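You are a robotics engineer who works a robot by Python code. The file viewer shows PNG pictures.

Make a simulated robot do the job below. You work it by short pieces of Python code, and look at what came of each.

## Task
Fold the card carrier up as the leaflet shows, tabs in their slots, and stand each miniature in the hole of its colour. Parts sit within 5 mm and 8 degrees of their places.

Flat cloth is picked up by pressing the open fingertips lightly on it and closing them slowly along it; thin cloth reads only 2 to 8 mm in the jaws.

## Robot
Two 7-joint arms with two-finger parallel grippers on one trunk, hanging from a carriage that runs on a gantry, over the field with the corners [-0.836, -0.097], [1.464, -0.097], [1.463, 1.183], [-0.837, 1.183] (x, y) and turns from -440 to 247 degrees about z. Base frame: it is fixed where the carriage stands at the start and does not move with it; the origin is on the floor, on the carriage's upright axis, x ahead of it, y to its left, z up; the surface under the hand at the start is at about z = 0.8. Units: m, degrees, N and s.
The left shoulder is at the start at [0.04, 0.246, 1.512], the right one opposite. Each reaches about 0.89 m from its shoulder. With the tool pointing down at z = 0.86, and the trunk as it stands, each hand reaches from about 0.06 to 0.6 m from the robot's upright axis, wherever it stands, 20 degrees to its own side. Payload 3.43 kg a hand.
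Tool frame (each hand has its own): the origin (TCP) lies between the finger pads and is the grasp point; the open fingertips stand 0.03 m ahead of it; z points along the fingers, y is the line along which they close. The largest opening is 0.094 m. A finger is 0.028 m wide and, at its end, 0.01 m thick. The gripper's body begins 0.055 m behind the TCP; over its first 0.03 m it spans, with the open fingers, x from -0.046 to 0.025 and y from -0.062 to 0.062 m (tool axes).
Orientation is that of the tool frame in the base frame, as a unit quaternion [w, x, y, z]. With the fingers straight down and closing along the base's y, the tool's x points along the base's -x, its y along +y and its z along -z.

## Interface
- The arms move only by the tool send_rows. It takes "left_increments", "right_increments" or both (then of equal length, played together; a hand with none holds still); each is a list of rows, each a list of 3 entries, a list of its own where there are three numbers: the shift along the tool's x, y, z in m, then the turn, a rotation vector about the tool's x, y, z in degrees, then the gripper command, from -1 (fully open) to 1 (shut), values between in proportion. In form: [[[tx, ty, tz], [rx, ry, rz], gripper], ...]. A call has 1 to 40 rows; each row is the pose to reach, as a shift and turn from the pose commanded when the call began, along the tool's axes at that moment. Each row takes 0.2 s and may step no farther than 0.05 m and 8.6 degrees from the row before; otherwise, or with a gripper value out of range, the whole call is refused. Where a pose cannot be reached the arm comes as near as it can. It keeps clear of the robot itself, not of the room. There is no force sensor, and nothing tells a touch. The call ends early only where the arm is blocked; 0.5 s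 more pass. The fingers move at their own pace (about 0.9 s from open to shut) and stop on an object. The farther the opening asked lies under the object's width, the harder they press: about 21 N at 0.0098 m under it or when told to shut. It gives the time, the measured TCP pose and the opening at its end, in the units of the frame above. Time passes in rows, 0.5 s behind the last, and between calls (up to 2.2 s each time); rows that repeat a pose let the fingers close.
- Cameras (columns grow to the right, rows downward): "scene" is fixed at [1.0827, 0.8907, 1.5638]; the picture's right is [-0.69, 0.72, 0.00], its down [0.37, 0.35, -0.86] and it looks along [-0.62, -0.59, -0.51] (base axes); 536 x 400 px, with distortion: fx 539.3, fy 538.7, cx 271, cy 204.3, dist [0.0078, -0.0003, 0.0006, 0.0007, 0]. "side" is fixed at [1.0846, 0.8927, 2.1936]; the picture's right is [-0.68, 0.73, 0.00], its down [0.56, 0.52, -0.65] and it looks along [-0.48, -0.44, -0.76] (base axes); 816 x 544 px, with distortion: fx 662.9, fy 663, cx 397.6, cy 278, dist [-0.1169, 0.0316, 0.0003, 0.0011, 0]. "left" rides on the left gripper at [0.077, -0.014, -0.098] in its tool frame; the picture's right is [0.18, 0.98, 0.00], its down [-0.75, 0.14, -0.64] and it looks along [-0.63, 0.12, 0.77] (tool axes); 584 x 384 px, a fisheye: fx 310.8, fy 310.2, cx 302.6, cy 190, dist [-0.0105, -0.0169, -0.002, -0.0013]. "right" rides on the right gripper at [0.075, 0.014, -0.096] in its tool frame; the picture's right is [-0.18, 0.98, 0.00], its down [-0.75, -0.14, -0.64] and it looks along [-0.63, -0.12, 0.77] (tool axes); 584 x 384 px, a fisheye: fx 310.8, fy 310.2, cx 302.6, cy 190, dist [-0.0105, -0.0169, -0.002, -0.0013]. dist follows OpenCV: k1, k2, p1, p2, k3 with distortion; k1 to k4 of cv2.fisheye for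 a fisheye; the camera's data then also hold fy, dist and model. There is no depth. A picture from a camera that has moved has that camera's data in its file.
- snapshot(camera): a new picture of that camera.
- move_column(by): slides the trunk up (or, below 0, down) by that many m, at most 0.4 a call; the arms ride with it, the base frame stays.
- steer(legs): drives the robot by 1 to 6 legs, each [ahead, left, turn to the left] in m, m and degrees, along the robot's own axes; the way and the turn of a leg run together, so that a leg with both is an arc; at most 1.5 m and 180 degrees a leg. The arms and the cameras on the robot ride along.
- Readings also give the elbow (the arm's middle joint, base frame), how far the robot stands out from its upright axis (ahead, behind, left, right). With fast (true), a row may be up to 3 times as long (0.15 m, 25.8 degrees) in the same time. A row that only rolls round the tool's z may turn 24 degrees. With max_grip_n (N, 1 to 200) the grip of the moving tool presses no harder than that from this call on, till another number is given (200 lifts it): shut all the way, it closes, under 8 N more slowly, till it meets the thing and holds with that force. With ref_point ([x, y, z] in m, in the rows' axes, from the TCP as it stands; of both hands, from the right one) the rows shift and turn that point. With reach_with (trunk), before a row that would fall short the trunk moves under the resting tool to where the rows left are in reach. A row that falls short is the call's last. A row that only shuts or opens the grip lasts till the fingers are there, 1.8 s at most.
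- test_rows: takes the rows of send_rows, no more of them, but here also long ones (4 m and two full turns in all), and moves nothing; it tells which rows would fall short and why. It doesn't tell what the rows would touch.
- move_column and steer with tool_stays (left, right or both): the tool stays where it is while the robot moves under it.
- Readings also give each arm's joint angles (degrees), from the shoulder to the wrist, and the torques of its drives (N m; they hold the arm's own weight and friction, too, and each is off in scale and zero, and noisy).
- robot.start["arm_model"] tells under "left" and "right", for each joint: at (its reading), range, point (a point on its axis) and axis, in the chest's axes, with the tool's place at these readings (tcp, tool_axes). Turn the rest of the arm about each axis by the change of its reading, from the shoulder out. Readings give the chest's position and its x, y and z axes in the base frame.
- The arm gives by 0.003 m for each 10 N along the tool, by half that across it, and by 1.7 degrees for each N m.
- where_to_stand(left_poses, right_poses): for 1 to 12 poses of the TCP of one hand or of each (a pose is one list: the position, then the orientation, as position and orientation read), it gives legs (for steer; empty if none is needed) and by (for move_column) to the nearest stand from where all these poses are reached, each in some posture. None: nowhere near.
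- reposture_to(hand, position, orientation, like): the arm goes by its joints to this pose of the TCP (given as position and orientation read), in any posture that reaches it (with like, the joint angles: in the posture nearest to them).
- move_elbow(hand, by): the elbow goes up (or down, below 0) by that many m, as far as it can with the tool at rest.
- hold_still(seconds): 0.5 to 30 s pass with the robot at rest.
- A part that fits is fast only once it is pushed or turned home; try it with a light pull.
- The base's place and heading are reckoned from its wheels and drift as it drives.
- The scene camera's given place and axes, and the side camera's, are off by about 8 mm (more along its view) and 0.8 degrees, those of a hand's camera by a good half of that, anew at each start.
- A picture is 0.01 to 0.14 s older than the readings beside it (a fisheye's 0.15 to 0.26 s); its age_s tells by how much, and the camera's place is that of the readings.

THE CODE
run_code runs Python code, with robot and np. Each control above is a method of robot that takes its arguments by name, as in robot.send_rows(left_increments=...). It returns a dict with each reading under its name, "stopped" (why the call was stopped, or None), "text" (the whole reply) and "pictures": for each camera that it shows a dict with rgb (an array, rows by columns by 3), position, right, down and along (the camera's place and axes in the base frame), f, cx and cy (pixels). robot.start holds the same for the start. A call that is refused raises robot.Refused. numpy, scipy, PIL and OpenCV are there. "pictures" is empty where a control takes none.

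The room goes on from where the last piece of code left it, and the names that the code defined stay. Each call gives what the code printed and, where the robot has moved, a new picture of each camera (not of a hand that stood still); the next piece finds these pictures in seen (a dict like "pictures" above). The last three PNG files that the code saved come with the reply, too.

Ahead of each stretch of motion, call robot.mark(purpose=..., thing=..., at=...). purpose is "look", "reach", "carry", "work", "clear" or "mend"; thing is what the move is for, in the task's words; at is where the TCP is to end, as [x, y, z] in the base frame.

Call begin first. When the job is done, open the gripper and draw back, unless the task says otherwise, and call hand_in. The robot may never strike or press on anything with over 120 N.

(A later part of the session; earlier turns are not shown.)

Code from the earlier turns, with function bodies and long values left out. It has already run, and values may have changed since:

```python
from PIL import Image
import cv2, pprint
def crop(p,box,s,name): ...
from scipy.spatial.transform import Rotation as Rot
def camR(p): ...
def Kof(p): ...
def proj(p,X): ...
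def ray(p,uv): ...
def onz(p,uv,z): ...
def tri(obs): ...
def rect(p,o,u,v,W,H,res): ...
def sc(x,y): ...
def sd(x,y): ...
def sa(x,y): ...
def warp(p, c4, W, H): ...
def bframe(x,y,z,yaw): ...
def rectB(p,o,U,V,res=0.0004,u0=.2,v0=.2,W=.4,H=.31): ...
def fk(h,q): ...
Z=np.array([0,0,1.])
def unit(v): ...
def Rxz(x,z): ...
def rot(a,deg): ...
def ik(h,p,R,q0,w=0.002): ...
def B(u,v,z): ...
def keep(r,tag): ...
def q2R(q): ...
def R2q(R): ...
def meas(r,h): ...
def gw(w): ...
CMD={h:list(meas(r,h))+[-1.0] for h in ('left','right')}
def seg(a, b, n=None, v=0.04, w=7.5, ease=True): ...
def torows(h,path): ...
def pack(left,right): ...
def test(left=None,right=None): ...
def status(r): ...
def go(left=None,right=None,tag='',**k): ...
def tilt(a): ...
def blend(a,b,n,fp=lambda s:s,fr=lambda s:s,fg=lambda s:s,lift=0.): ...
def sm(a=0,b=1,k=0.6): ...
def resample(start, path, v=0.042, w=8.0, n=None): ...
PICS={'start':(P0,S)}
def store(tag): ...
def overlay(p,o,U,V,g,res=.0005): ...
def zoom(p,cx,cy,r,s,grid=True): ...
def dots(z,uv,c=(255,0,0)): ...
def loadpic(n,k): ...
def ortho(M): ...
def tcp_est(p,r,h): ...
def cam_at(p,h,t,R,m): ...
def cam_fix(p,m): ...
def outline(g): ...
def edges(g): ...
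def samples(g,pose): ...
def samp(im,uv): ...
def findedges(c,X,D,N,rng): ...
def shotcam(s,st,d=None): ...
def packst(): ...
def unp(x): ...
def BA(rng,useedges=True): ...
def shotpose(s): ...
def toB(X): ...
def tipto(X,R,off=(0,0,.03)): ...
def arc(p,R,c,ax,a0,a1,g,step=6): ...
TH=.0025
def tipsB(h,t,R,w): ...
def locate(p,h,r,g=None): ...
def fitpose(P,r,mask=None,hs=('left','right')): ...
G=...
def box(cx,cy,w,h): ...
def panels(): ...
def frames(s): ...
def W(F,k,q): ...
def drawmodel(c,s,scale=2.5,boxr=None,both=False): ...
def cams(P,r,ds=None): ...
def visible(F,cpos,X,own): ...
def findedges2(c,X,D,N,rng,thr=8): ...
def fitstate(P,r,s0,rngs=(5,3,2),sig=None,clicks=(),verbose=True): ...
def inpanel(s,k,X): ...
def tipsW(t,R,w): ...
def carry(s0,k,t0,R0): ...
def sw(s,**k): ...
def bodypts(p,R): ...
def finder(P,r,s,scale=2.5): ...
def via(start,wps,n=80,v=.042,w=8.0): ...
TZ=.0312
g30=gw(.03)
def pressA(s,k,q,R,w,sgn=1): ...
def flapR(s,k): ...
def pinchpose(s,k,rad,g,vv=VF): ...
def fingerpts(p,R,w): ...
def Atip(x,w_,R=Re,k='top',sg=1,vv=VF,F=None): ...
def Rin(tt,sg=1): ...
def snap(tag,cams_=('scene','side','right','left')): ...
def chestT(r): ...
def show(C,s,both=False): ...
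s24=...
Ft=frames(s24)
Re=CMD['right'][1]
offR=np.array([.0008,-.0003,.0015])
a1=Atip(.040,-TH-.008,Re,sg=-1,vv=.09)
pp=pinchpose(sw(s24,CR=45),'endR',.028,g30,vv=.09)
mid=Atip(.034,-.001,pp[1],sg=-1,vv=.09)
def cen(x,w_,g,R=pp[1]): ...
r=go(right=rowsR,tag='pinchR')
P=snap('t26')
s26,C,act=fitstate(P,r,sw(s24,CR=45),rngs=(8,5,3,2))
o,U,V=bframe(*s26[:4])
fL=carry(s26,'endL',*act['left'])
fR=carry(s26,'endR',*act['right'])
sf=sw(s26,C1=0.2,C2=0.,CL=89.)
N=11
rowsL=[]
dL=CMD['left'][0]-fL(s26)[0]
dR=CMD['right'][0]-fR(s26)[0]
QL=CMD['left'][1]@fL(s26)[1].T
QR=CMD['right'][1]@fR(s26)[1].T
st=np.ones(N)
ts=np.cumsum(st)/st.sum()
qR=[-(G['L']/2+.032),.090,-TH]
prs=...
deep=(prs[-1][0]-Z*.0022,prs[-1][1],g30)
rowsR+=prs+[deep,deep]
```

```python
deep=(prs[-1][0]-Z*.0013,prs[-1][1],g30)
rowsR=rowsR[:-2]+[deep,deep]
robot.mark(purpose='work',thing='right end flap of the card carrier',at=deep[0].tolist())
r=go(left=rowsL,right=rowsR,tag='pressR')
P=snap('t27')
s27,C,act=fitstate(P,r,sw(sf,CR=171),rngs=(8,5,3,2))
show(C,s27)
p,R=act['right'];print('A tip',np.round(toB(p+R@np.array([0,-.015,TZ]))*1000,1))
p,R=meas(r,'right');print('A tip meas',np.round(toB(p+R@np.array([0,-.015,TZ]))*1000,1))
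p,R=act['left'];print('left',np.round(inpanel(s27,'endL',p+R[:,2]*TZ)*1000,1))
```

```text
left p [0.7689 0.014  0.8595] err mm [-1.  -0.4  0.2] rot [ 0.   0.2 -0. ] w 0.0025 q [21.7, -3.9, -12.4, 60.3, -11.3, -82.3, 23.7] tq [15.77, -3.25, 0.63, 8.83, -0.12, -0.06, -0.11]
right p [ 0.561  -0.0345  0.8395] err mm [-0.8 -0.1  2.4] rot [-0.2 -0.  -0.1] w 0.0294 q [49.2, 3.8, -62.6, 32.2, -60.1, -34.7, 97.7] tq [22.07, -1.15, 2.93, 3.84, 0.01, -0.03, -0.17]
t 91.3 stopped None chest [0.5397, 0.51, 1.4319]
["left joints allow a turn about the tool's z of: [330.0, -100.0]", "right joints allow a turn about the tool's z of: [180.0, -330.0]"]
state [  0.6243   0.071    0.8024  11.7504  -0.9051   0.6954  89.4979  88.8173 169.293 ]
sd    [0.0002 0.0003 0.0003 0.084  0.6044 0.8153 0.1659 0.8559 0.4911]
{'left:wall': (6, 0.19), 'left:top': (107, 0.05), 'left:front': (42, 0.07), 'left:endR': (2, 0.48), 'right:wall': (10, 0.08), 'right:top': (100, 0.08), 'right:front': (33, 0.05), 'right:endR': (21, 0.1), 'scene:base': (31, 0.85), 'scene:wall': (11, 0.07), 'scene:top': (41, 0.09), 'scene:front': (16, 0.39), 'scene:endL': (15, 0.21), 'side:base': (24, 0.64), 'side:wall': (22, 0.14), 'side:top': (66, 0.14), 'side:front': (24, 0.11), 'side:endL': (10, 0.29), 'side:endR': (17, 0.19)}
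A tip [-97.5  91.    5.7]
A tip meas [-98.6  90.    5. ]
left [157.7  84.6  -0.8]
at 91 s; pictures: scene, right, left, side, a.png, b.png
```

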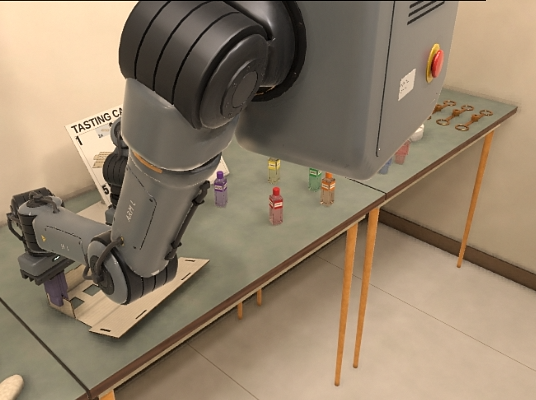

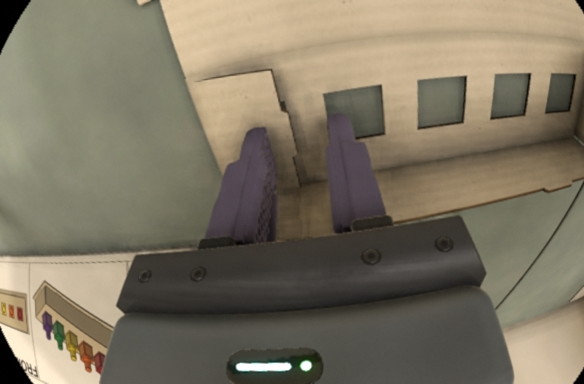

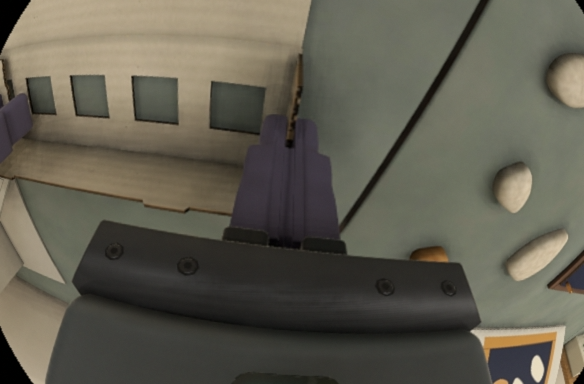

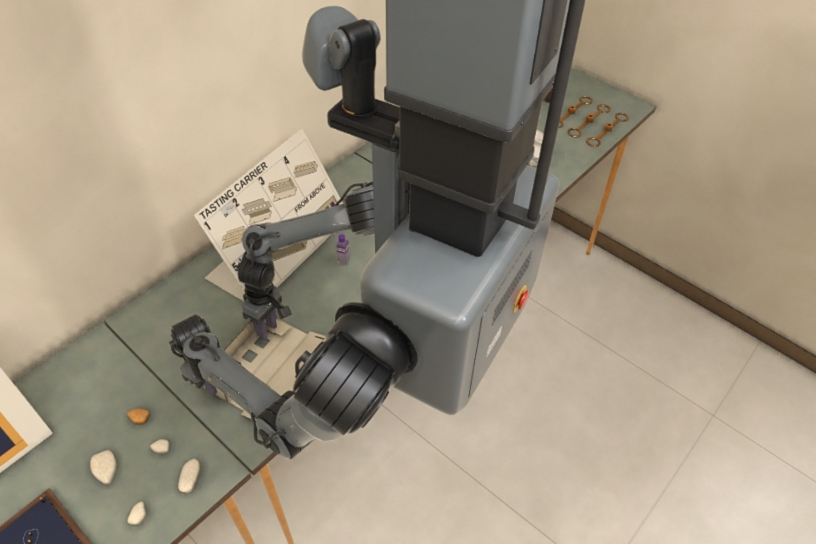

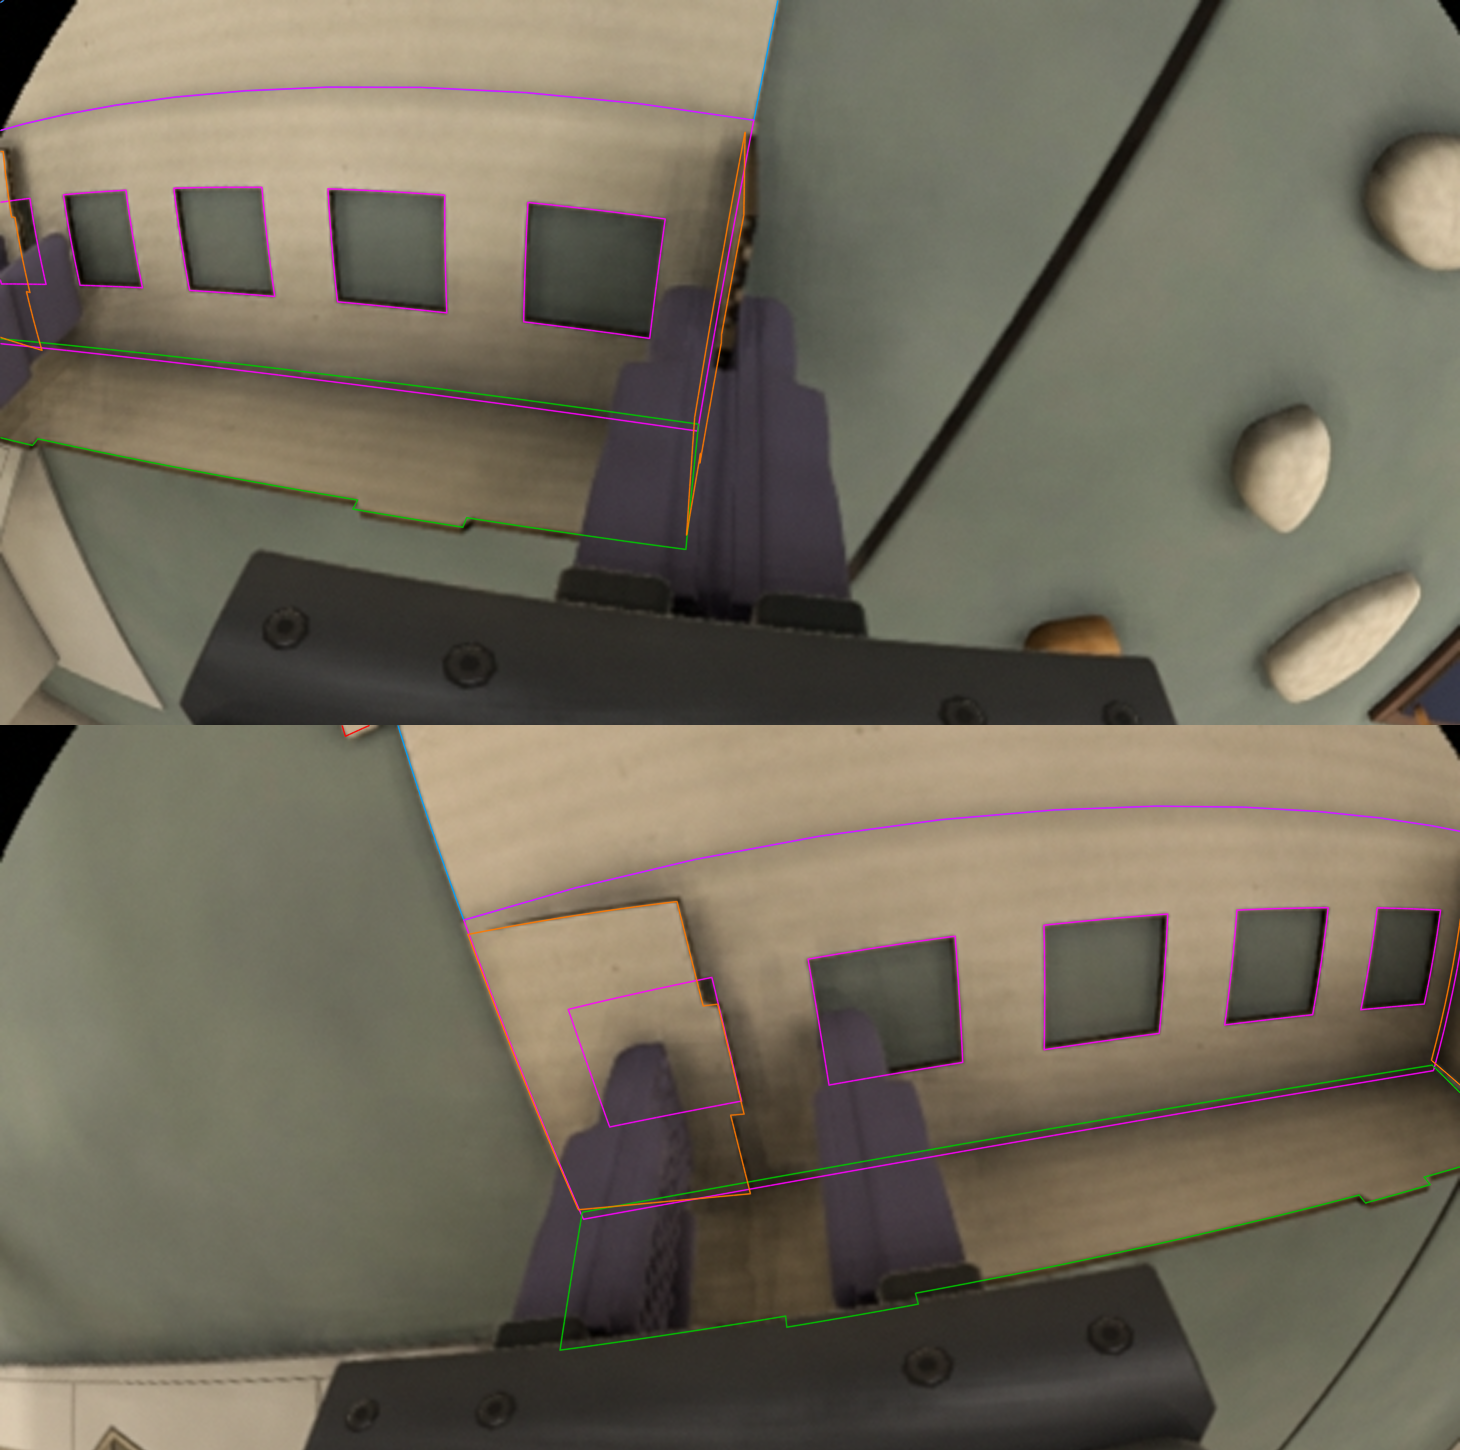

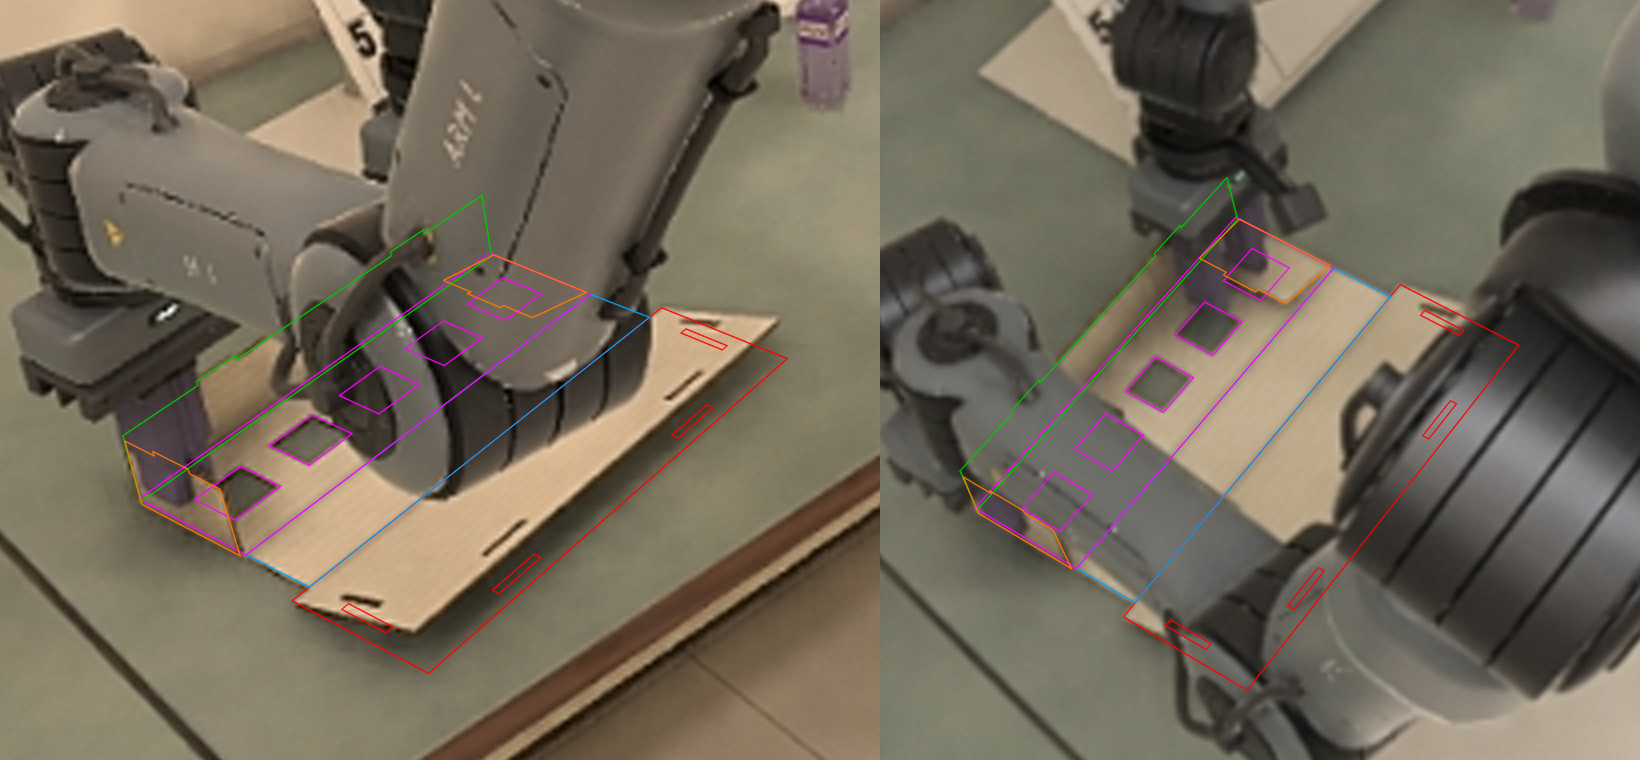

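```python
print([(k,v[1]['t']) for k,v in PICS.items()])
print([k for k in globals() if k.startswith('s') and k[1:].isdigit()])
for k in ['s17','s18','s19','s20','s21','s22','s23']:
    if k in globals(): print(k,np.round(globals()[k],3))
```

```text
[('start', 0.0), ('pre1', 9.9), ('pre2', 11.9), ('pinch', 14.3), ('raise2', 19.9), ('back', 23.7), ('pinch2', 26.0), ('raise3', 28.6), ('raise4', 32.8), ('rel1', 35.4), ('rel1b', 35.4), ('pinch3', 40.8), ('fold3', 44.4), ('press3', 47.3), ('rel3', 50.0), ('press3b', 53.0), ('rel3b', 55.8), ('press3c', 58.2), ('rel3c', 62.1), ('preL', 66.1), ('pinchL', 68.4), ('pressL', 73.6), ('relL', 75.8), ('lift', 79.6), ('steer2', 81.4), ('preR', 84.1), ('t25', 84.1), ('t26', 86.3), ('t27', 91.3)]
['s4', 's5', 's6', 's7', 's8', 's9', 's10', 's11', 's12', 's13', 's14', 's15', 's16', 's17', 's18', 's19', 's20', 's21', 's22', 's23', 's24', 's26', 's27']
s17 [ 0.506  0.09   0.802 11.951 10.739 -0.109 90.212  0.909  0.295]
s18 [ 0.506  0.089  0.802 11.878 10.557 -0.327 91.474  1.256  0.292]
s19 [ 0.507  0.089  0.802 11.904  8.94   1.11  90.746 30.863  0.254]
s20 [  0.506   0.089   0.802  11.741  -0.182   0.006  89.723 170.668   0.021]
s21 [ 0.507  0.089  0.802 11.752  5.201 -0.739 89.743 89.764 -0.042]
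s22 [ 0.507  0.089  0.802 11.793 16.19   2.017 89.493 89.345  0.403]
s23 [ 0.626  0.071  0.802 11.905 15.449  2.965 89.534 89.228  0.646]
at 91 s; pictures: none, as the robot has not moved
```

```python
o,U,V=bframe(*s27[:4])
c=CMD['right'];d2=(c[0]-Z*.0014,c[1],g30)
sf2=sw(s27,C1=0,C2=0)
rel=[pressA(sw(sf2,CR=a),'endR',qR,Rin(tt,sg=-1),.03,sgn=-1) for a,tt in[(168,-2),(154,1),(138,6),(122,10),(106,8),(91,4),(74,0)]]
end=(B(-G['L']/2,.088,.056+TZ),Rin(0,-1),g30)
rowsR=[d2,d2]+rel+[end]
for p,R,g in rowsR: print(np.round(toB(p+R@np.array([0,-.015,TZ]))*1000,1),np.round(toB(p+R@np.array([0,.015,TZ]))*1000,1))
robot.mark(purpose='work',thing='right end flap of the card carrier',at=end[0].tolist())
r=go(right=rowsR,tag='relR')
P=snap('t28')
s28,C,act=fitstate(P,r,np.r_[sw(s27,CR=89.5,C1=15,C2=0),-15],rngs=(8,5,3,2))
show(C,s28)
```

```text
[-96.   90.4   1.3] [-66.   90.3   2.9]
[-96.   90.4   1.3] [-66.   90.3   2.9]
[-98.4  90.    6.6] [-68.4  90.    7.7]
[-101.2   90.    13.9] [-71.2  90.   13.4]
[-106.5   90.    21.1] [-76.7  90.   18. ]
[-113.6   90.    26.5] [-84.   90.   21.3]
[-121.8   90.    29.9] [-92.1  90.   25.7]
[-130.1   90.    30.8] [-100.2   90.    28.7]
[-139.5   90.    29.2] [-109.5   90.    29.2]
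[-144.4   88.    56. ] [-114.4   88.    56. ]
left p [0.769  0.0141 0.8595] err mm [-0.9 -0.3  0.2] rot [ 0.   0.2 -0.1] w 0.0025 q [21.6, -3.8, -12.5, 60.4, -11.3, -82.3, 23.7] tq [16.25, -2.9, 0.08, 8.74, 0.06, -0.12, 0.03]
right p [ 0.5149 -0.04    0.8897] err mm [-0.6  1.6  0.1] rot [-0.4  0.4  0.2] w 0.0295 q [48.8, 13.7, -59.2, 50.2, -73.1, -41.2, 108.9] tq [22.46, 1.22, 5.61, 3.92, -0.28, 0.1, -0.02]
t 93.7 stopped None chest [0.5396, 0.5101, 1.4318]
["right joints allow a turn about the tool's z of: [210.0, -330.0]"]
state [ 0.6249  0.0716  0.8025 11.5344 -1.6481 40.7552 64.0321 79.3098 95.6107 -2.7677]
sd    [ 0.0003  0.0007  0.0003  0.106   1.9761  2.7769  2.6159  1.1951 13.9651  1.0067]
{'left:wall': (6, 0.05), 'left:top': (18, 0.09), 'right:wall': (5, 0.3), 'right:top': (26, 0.05), 'scene:base': (30, 0.57), 'scene:wall': (11, 0.19), 'scene:top': (9, 0.53), 'scene:front': (3, 1.58), 'scene:endL': (3, 0.79), 'scene:endR': (2, 0.84), 'side:base': (23, 0.77), 'side:wall': (22, 0.19), 'side:top': (24, 0.79), 'side:front': (37, 0.2), 'side:endL': (18, 0.69)}
at 94 s; pictures: scene, right, side, a.png, b.png
```

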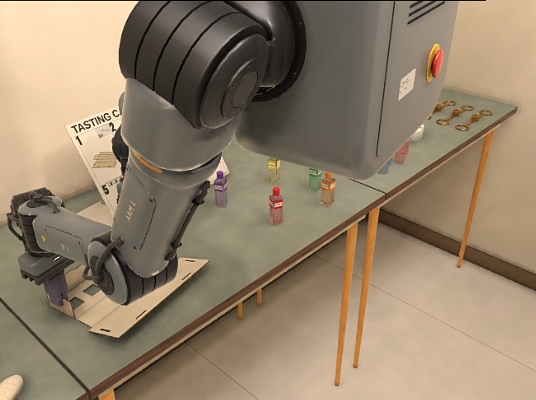

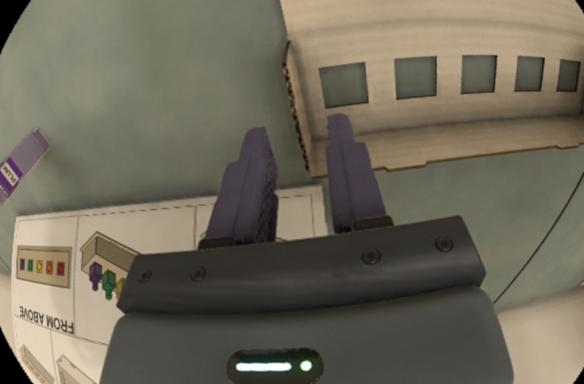

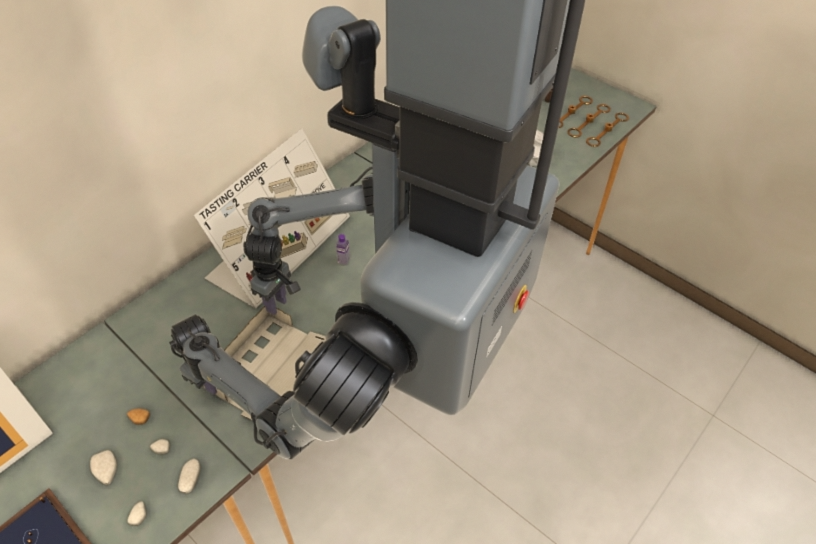

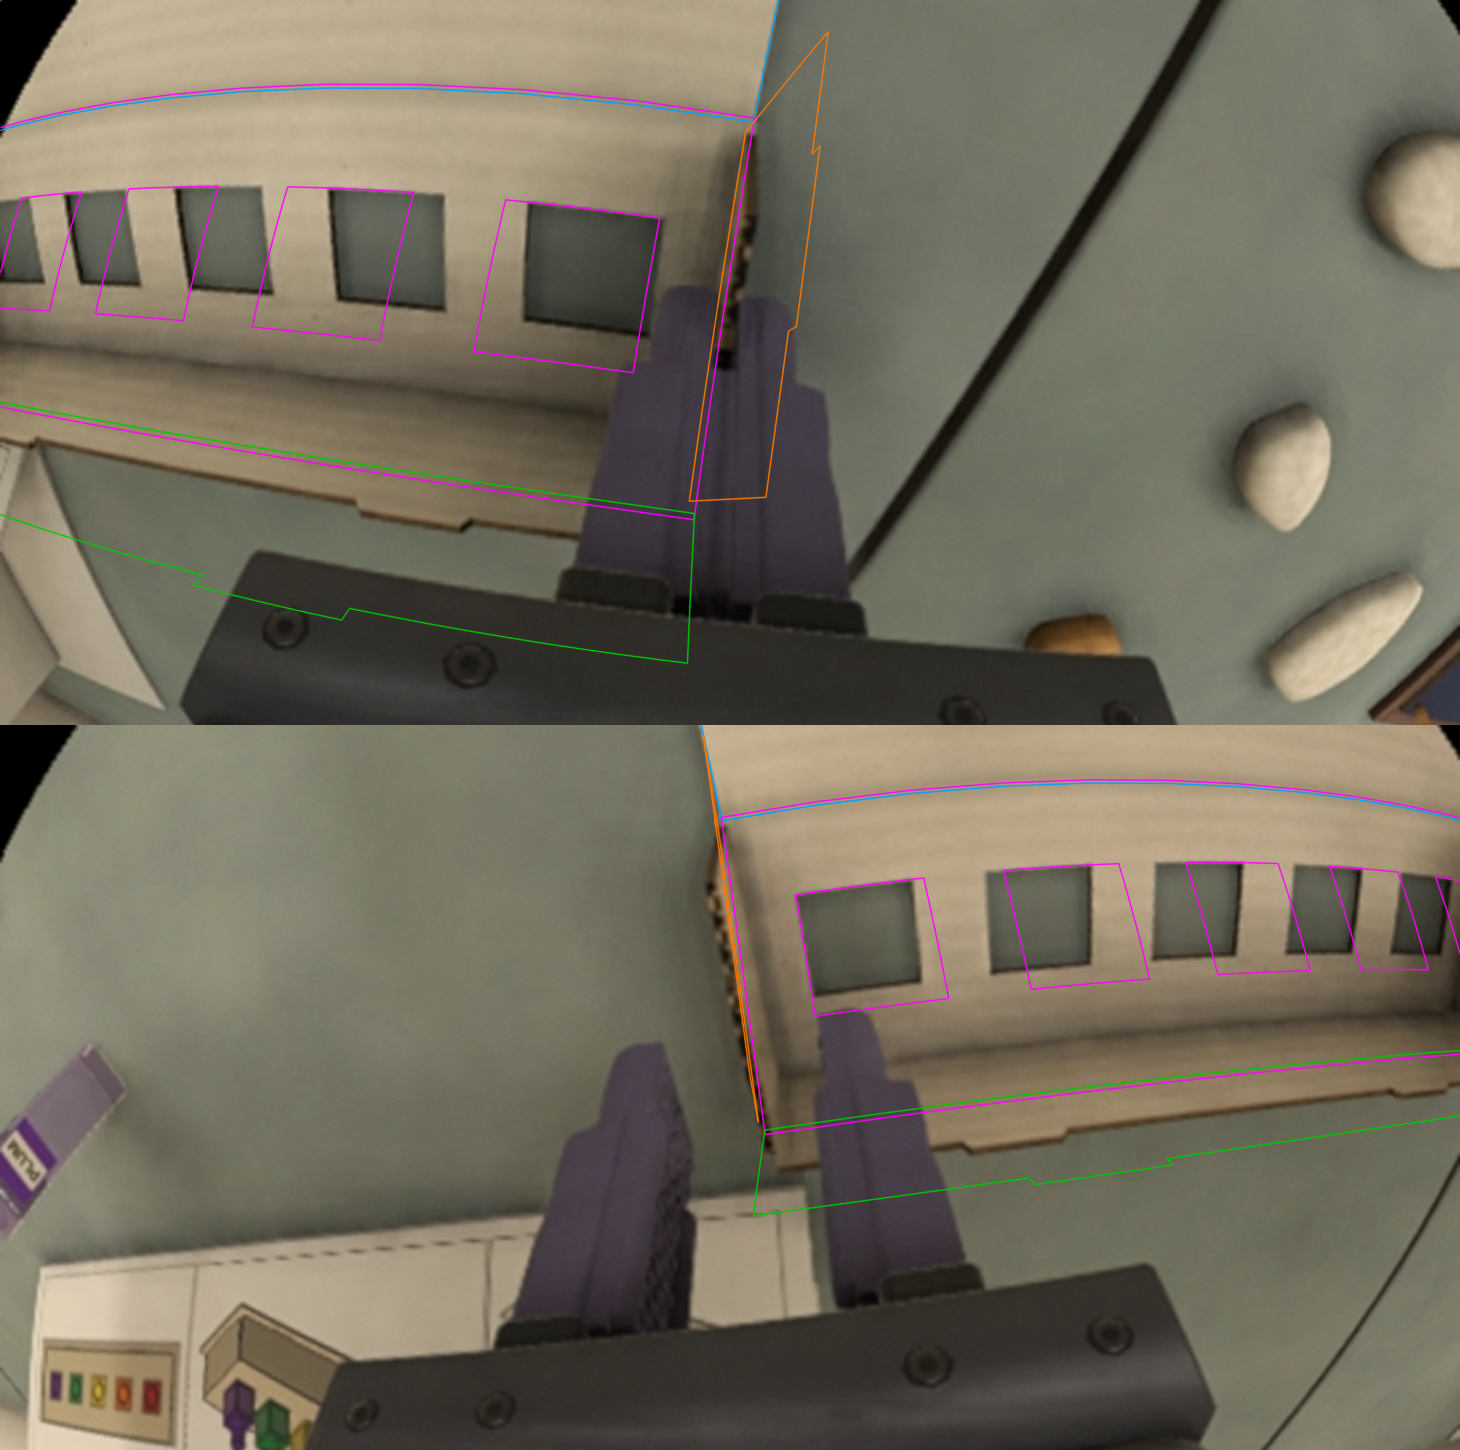

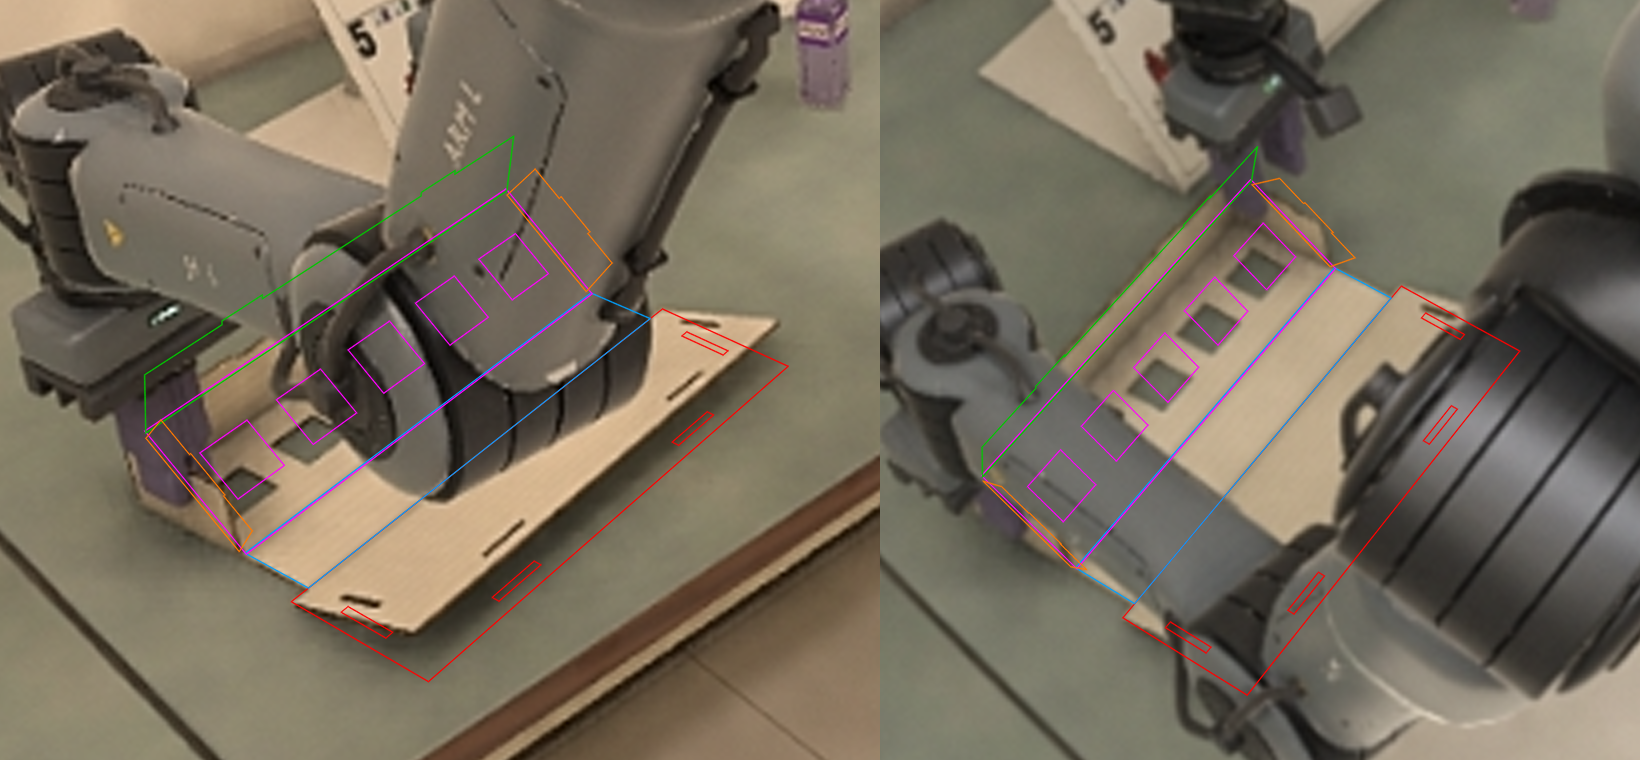

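```python
s28,C,act=fitstate(P,r,np.r_[sw(s27,CR=89.5,C1=15,C2=0),15],rngs=(8,5,3,2))
show(C,s28,True)
```

```text
state [ 0.6248  0.0721  0.8024 11.5722 16.1604  0.433  89.6581 88.9541 88.4261 16.583 ]
sd    [0.0002 0.0003 0.0003 0.0676 0.7803 0.8599 0.1752 0.8068 0.2191 0.2384]
{'left:wall': (6, 0.09), 'left:top': (121, 0.07), 'left:front': (42, 0.06), 'right:wall': (5, 0.09), 'right:top': (134, 0.06), 'right:front': (47, 0.06), 'right:endR': (31, 0.24), 'scene:base': (173, 0.1), 'scene:wall': (11, 0.02), 'scene:top': (40, 0.08), 'scene:front': (15, 0.39), 'scene:endL': (14, 0.21), 'side:base': (43, 0.1), 'side:wall': (22, 0.07), 'side:top': (93, 0.17), 'side:front': (38, 0.08), 'side:endL': (11, 0.29), 'side:endR': (19, 0.11)}
at 94 s; pictures: a.png, b.png
```

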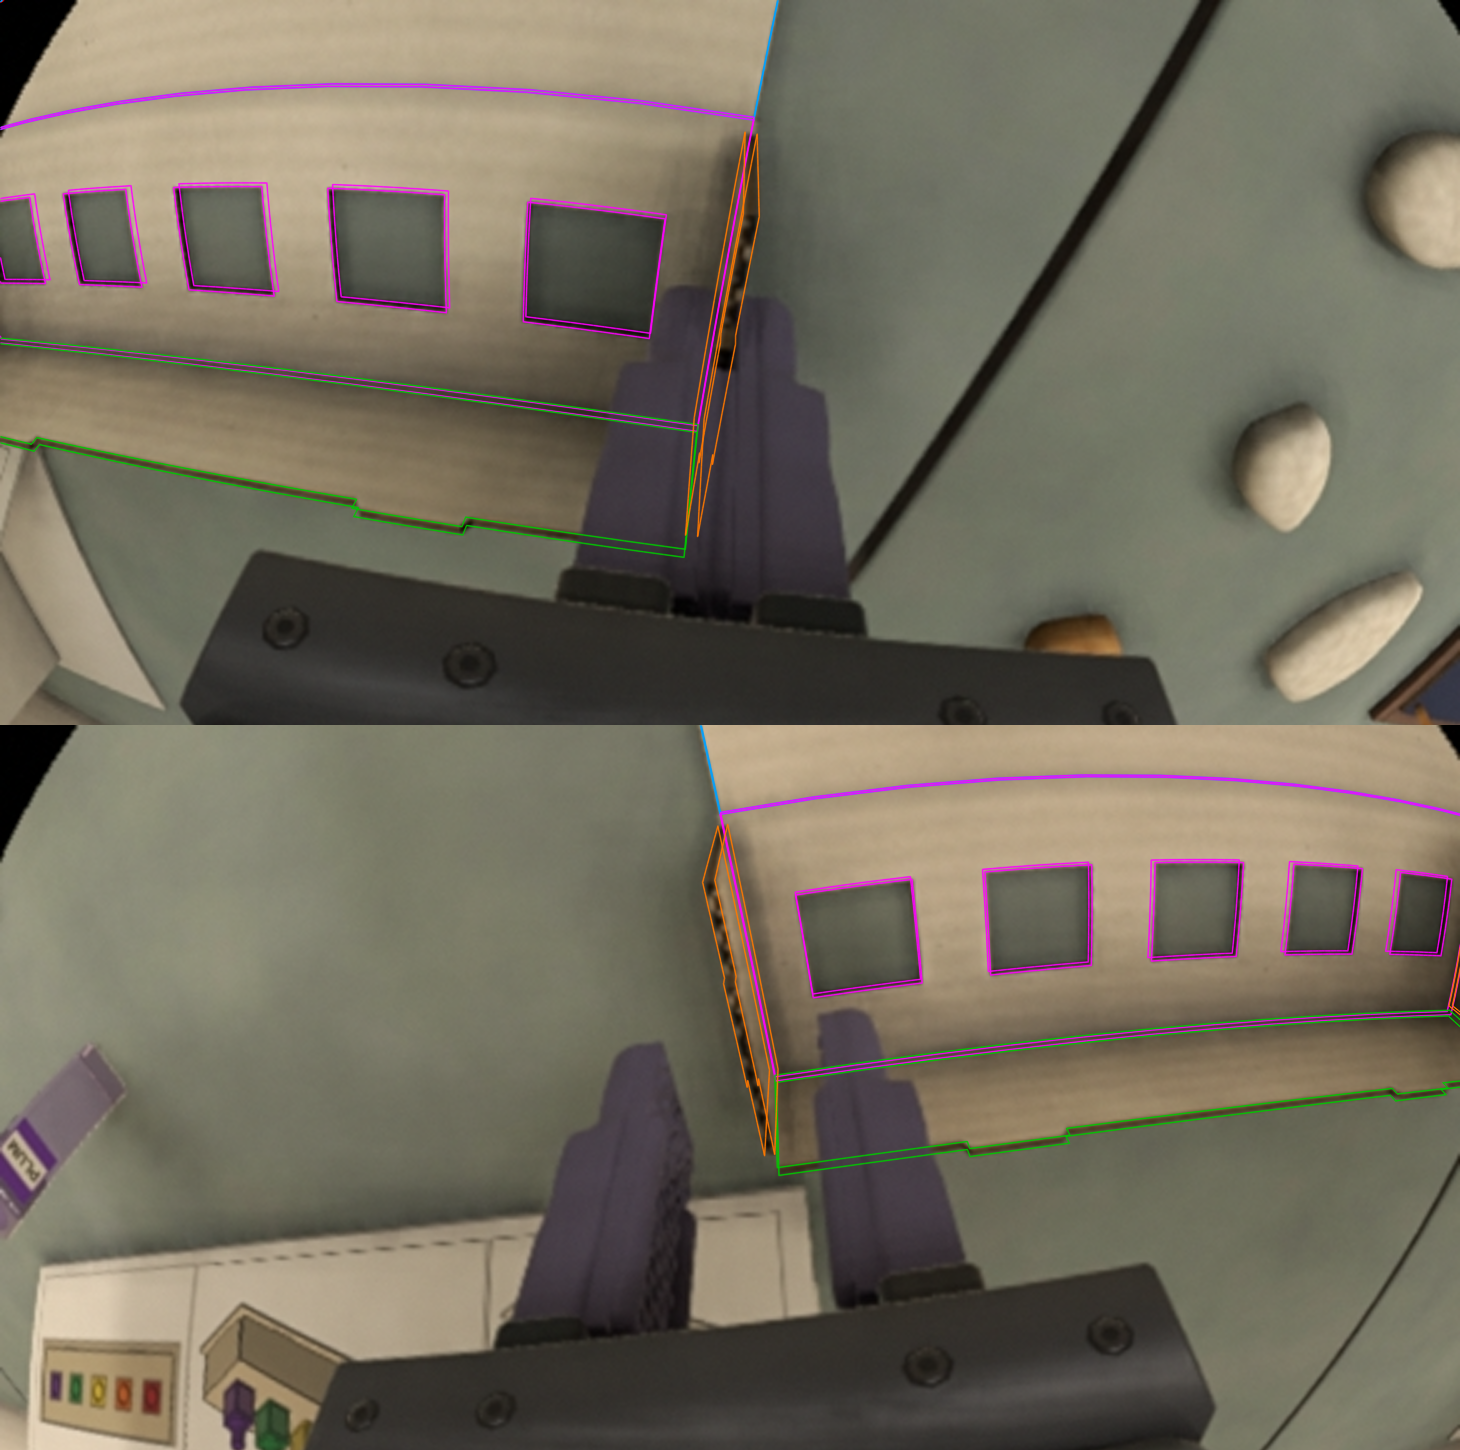

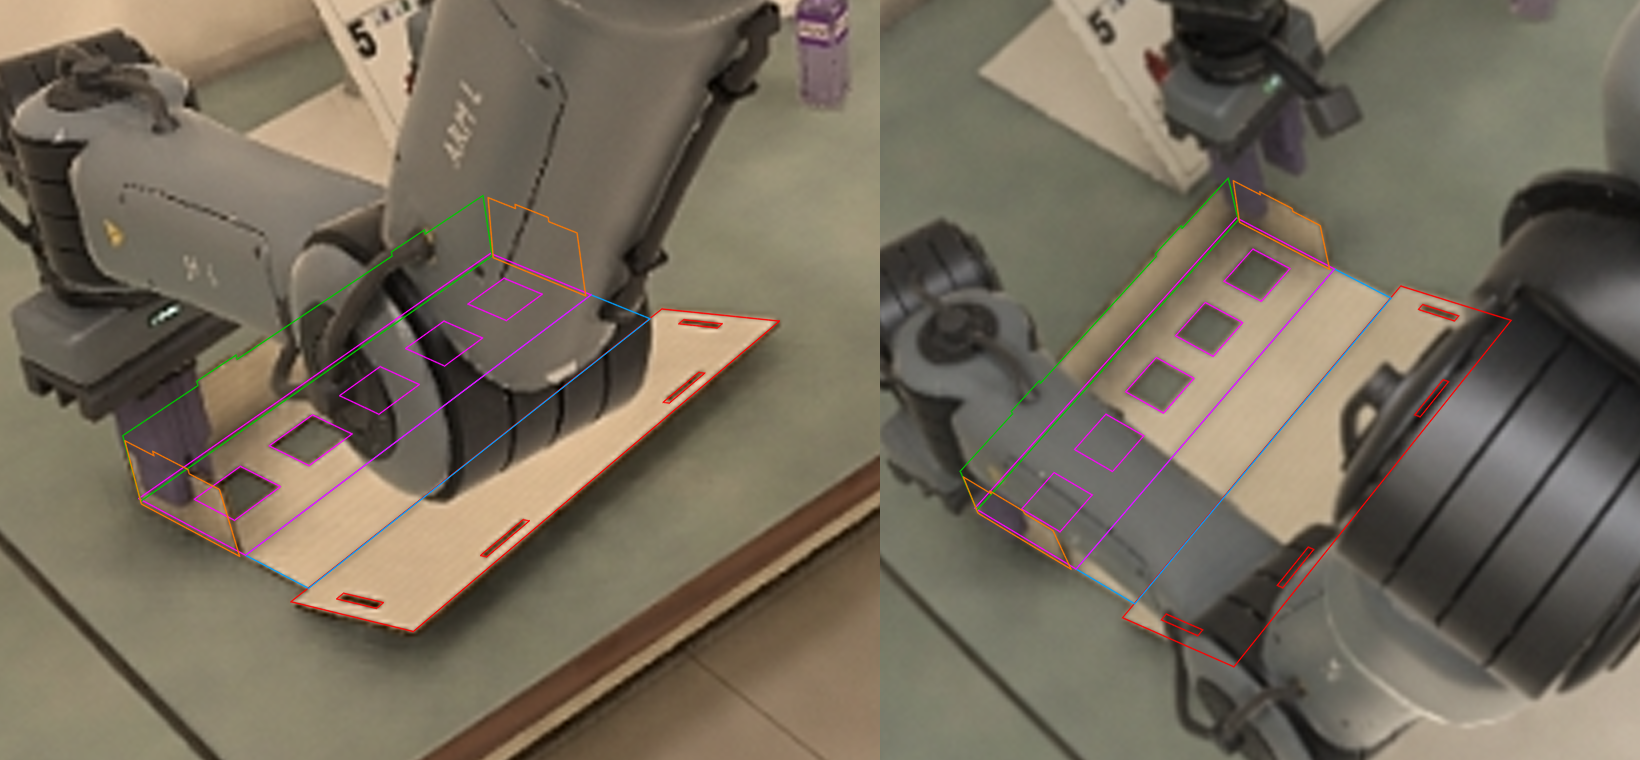

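```python
c=C['right']
ims=[]
for a in (87.5,88.5,89.5,90.5):
    ims.append(drawmodel(c,sw(s28,CR=a),6,(270,30,330,190),True))
ims.append(cv2.resize(c['rgb'],None,fx=6,fy=6,interpolation=cv2.INTER_CUBIC)[180:1140,1620:1980])
Image.fromarray(np.hstack(ims)).save('a.png')
# profile across the cut edge, in mm of flap-normal offset
F=frames(sw(s28,CR=90))
im=c['rgb'].astype(np.float32).mean(2)
for rad,v0,v1 in[(G['He'],.050,.070),(G['He']+G['tl'],.074,.096),(G['He'],.100,.119)]:
    ws=np.linspace(-.007,.004,45);pr=[]
    for w_ in ws:
        uv=proj(c,W(F,'endR',[[-(G['L']/2+rad),v,w_] for v in np.linspace(v0,v1,30)])).astype(np.float32)
        pr.append(cv2.remap(im,uv[:,:1],uv[:,1:],cv2.INTER_CUBIC).mean())
    print(rad,v0,' '.join('%.1f:%d'%(w_*1000,p) for w_,p in zip(ws[::2],pr[::2])))
```

```text
0.0438 0.05 -7.0:77 -6.5:75 -6.0:73 -5.5:73 -5.0:73 -4.5:73 -4.0:73 -3.5:68 -3.0:59 -2.5:50 -2.0:48 -1.5:63 -1.0:95 -0.5:123 0.0:130 0.5:126 1.0:119 1.5:115 2.0:112 2.5:108 3.0:100 3.5:89 4.0:84
0.0467 0.074 -7.0:73 -6.5:71 -6.0:69 -5.5:69 -5.0:69 -4.5:69 -4.0:67 -3.5:59 -3.0:45 -2.5:34 -2.0:35 -1.5:51 -1.0:78 -0.5:97 0.0:102 0.5:100 1.0:97 1.5:95 2.0:93 2.5:91 3.0:85 3.5:75 4.0:68
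0.0438 0.1 -7.0:71 -6.5:71 -6.0:71 -5.5:71 -5.0:71 -4.5:72 -4.0:69 -3.5:59 -3.0:42 -2.5:31 -2.0:30 -1.5:42 -1.0:62 -0.5:80 0.0:89 0.5:89 1.0:85 1.5:82 2.0:78 2.5:73 3.0:69 3.5:68 4.0:68
at 94 s; pictures: a.png
```

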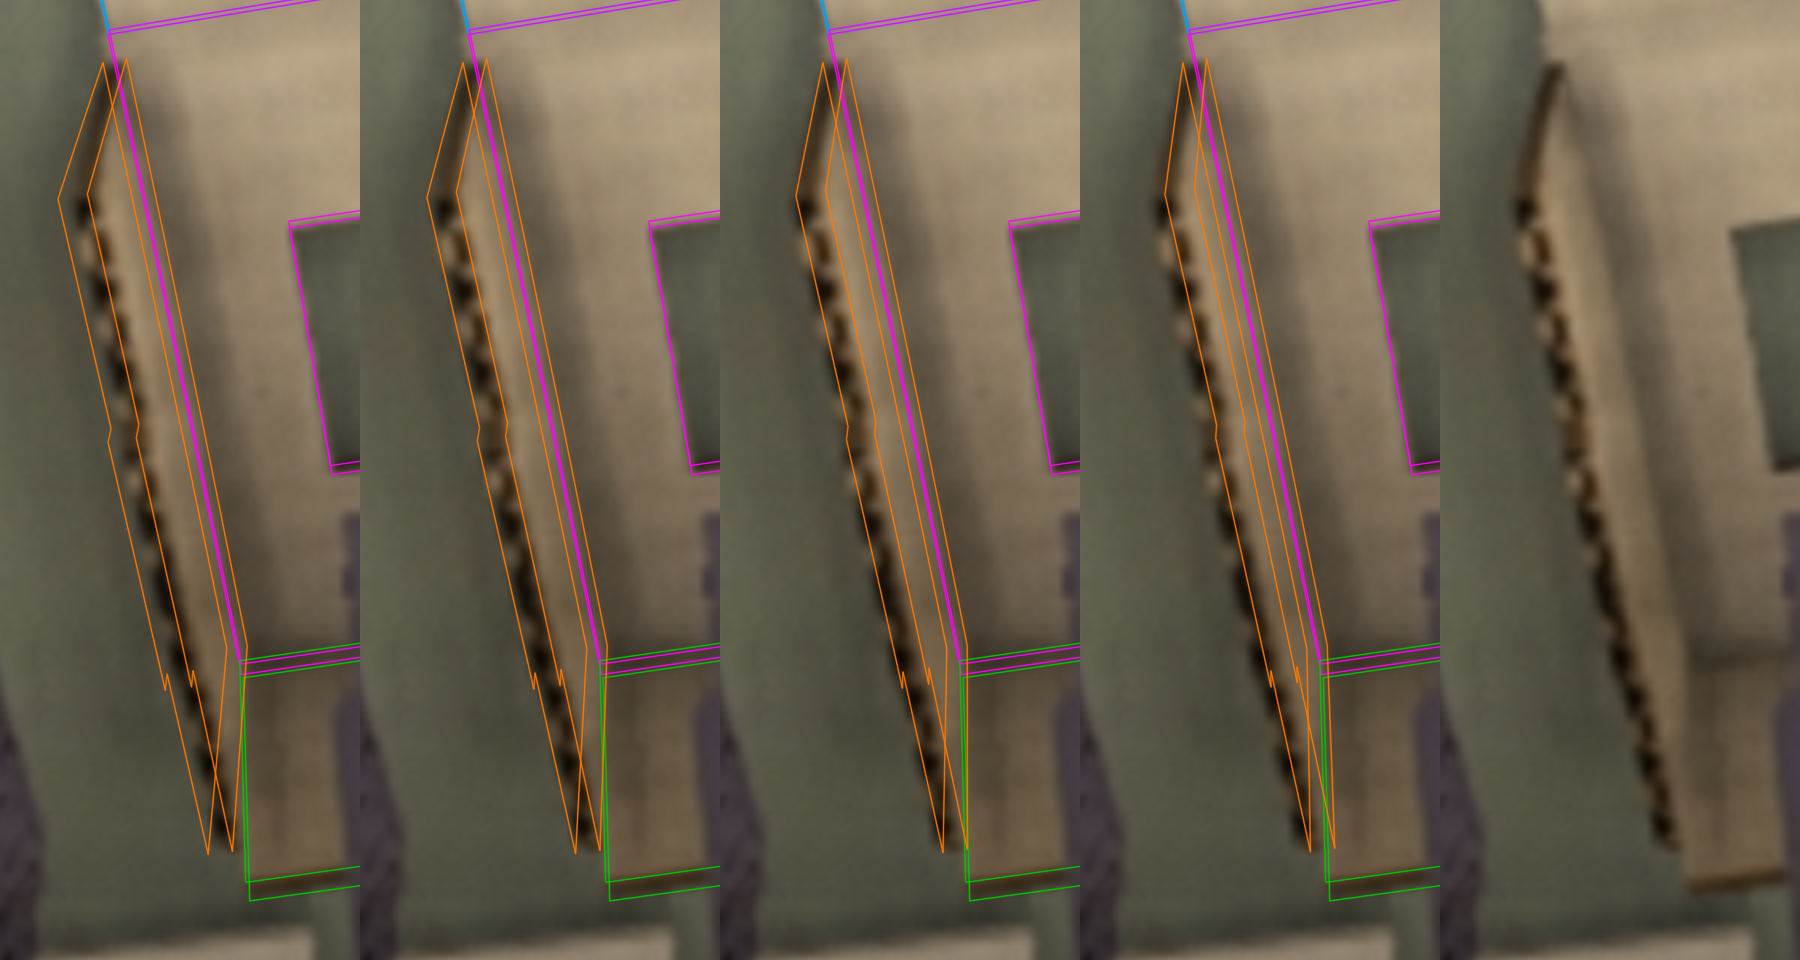

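```python
from matplotlib.path import Path as _P
```

```text
Traceback (most recent call last):
  File "code63", line 1, in <module>
    from matplotlib.path import Path as _P
ModuleNotFoundError: No module named 'matplotlib'
at 94 s; pictures: none, as the robot has not moved
```

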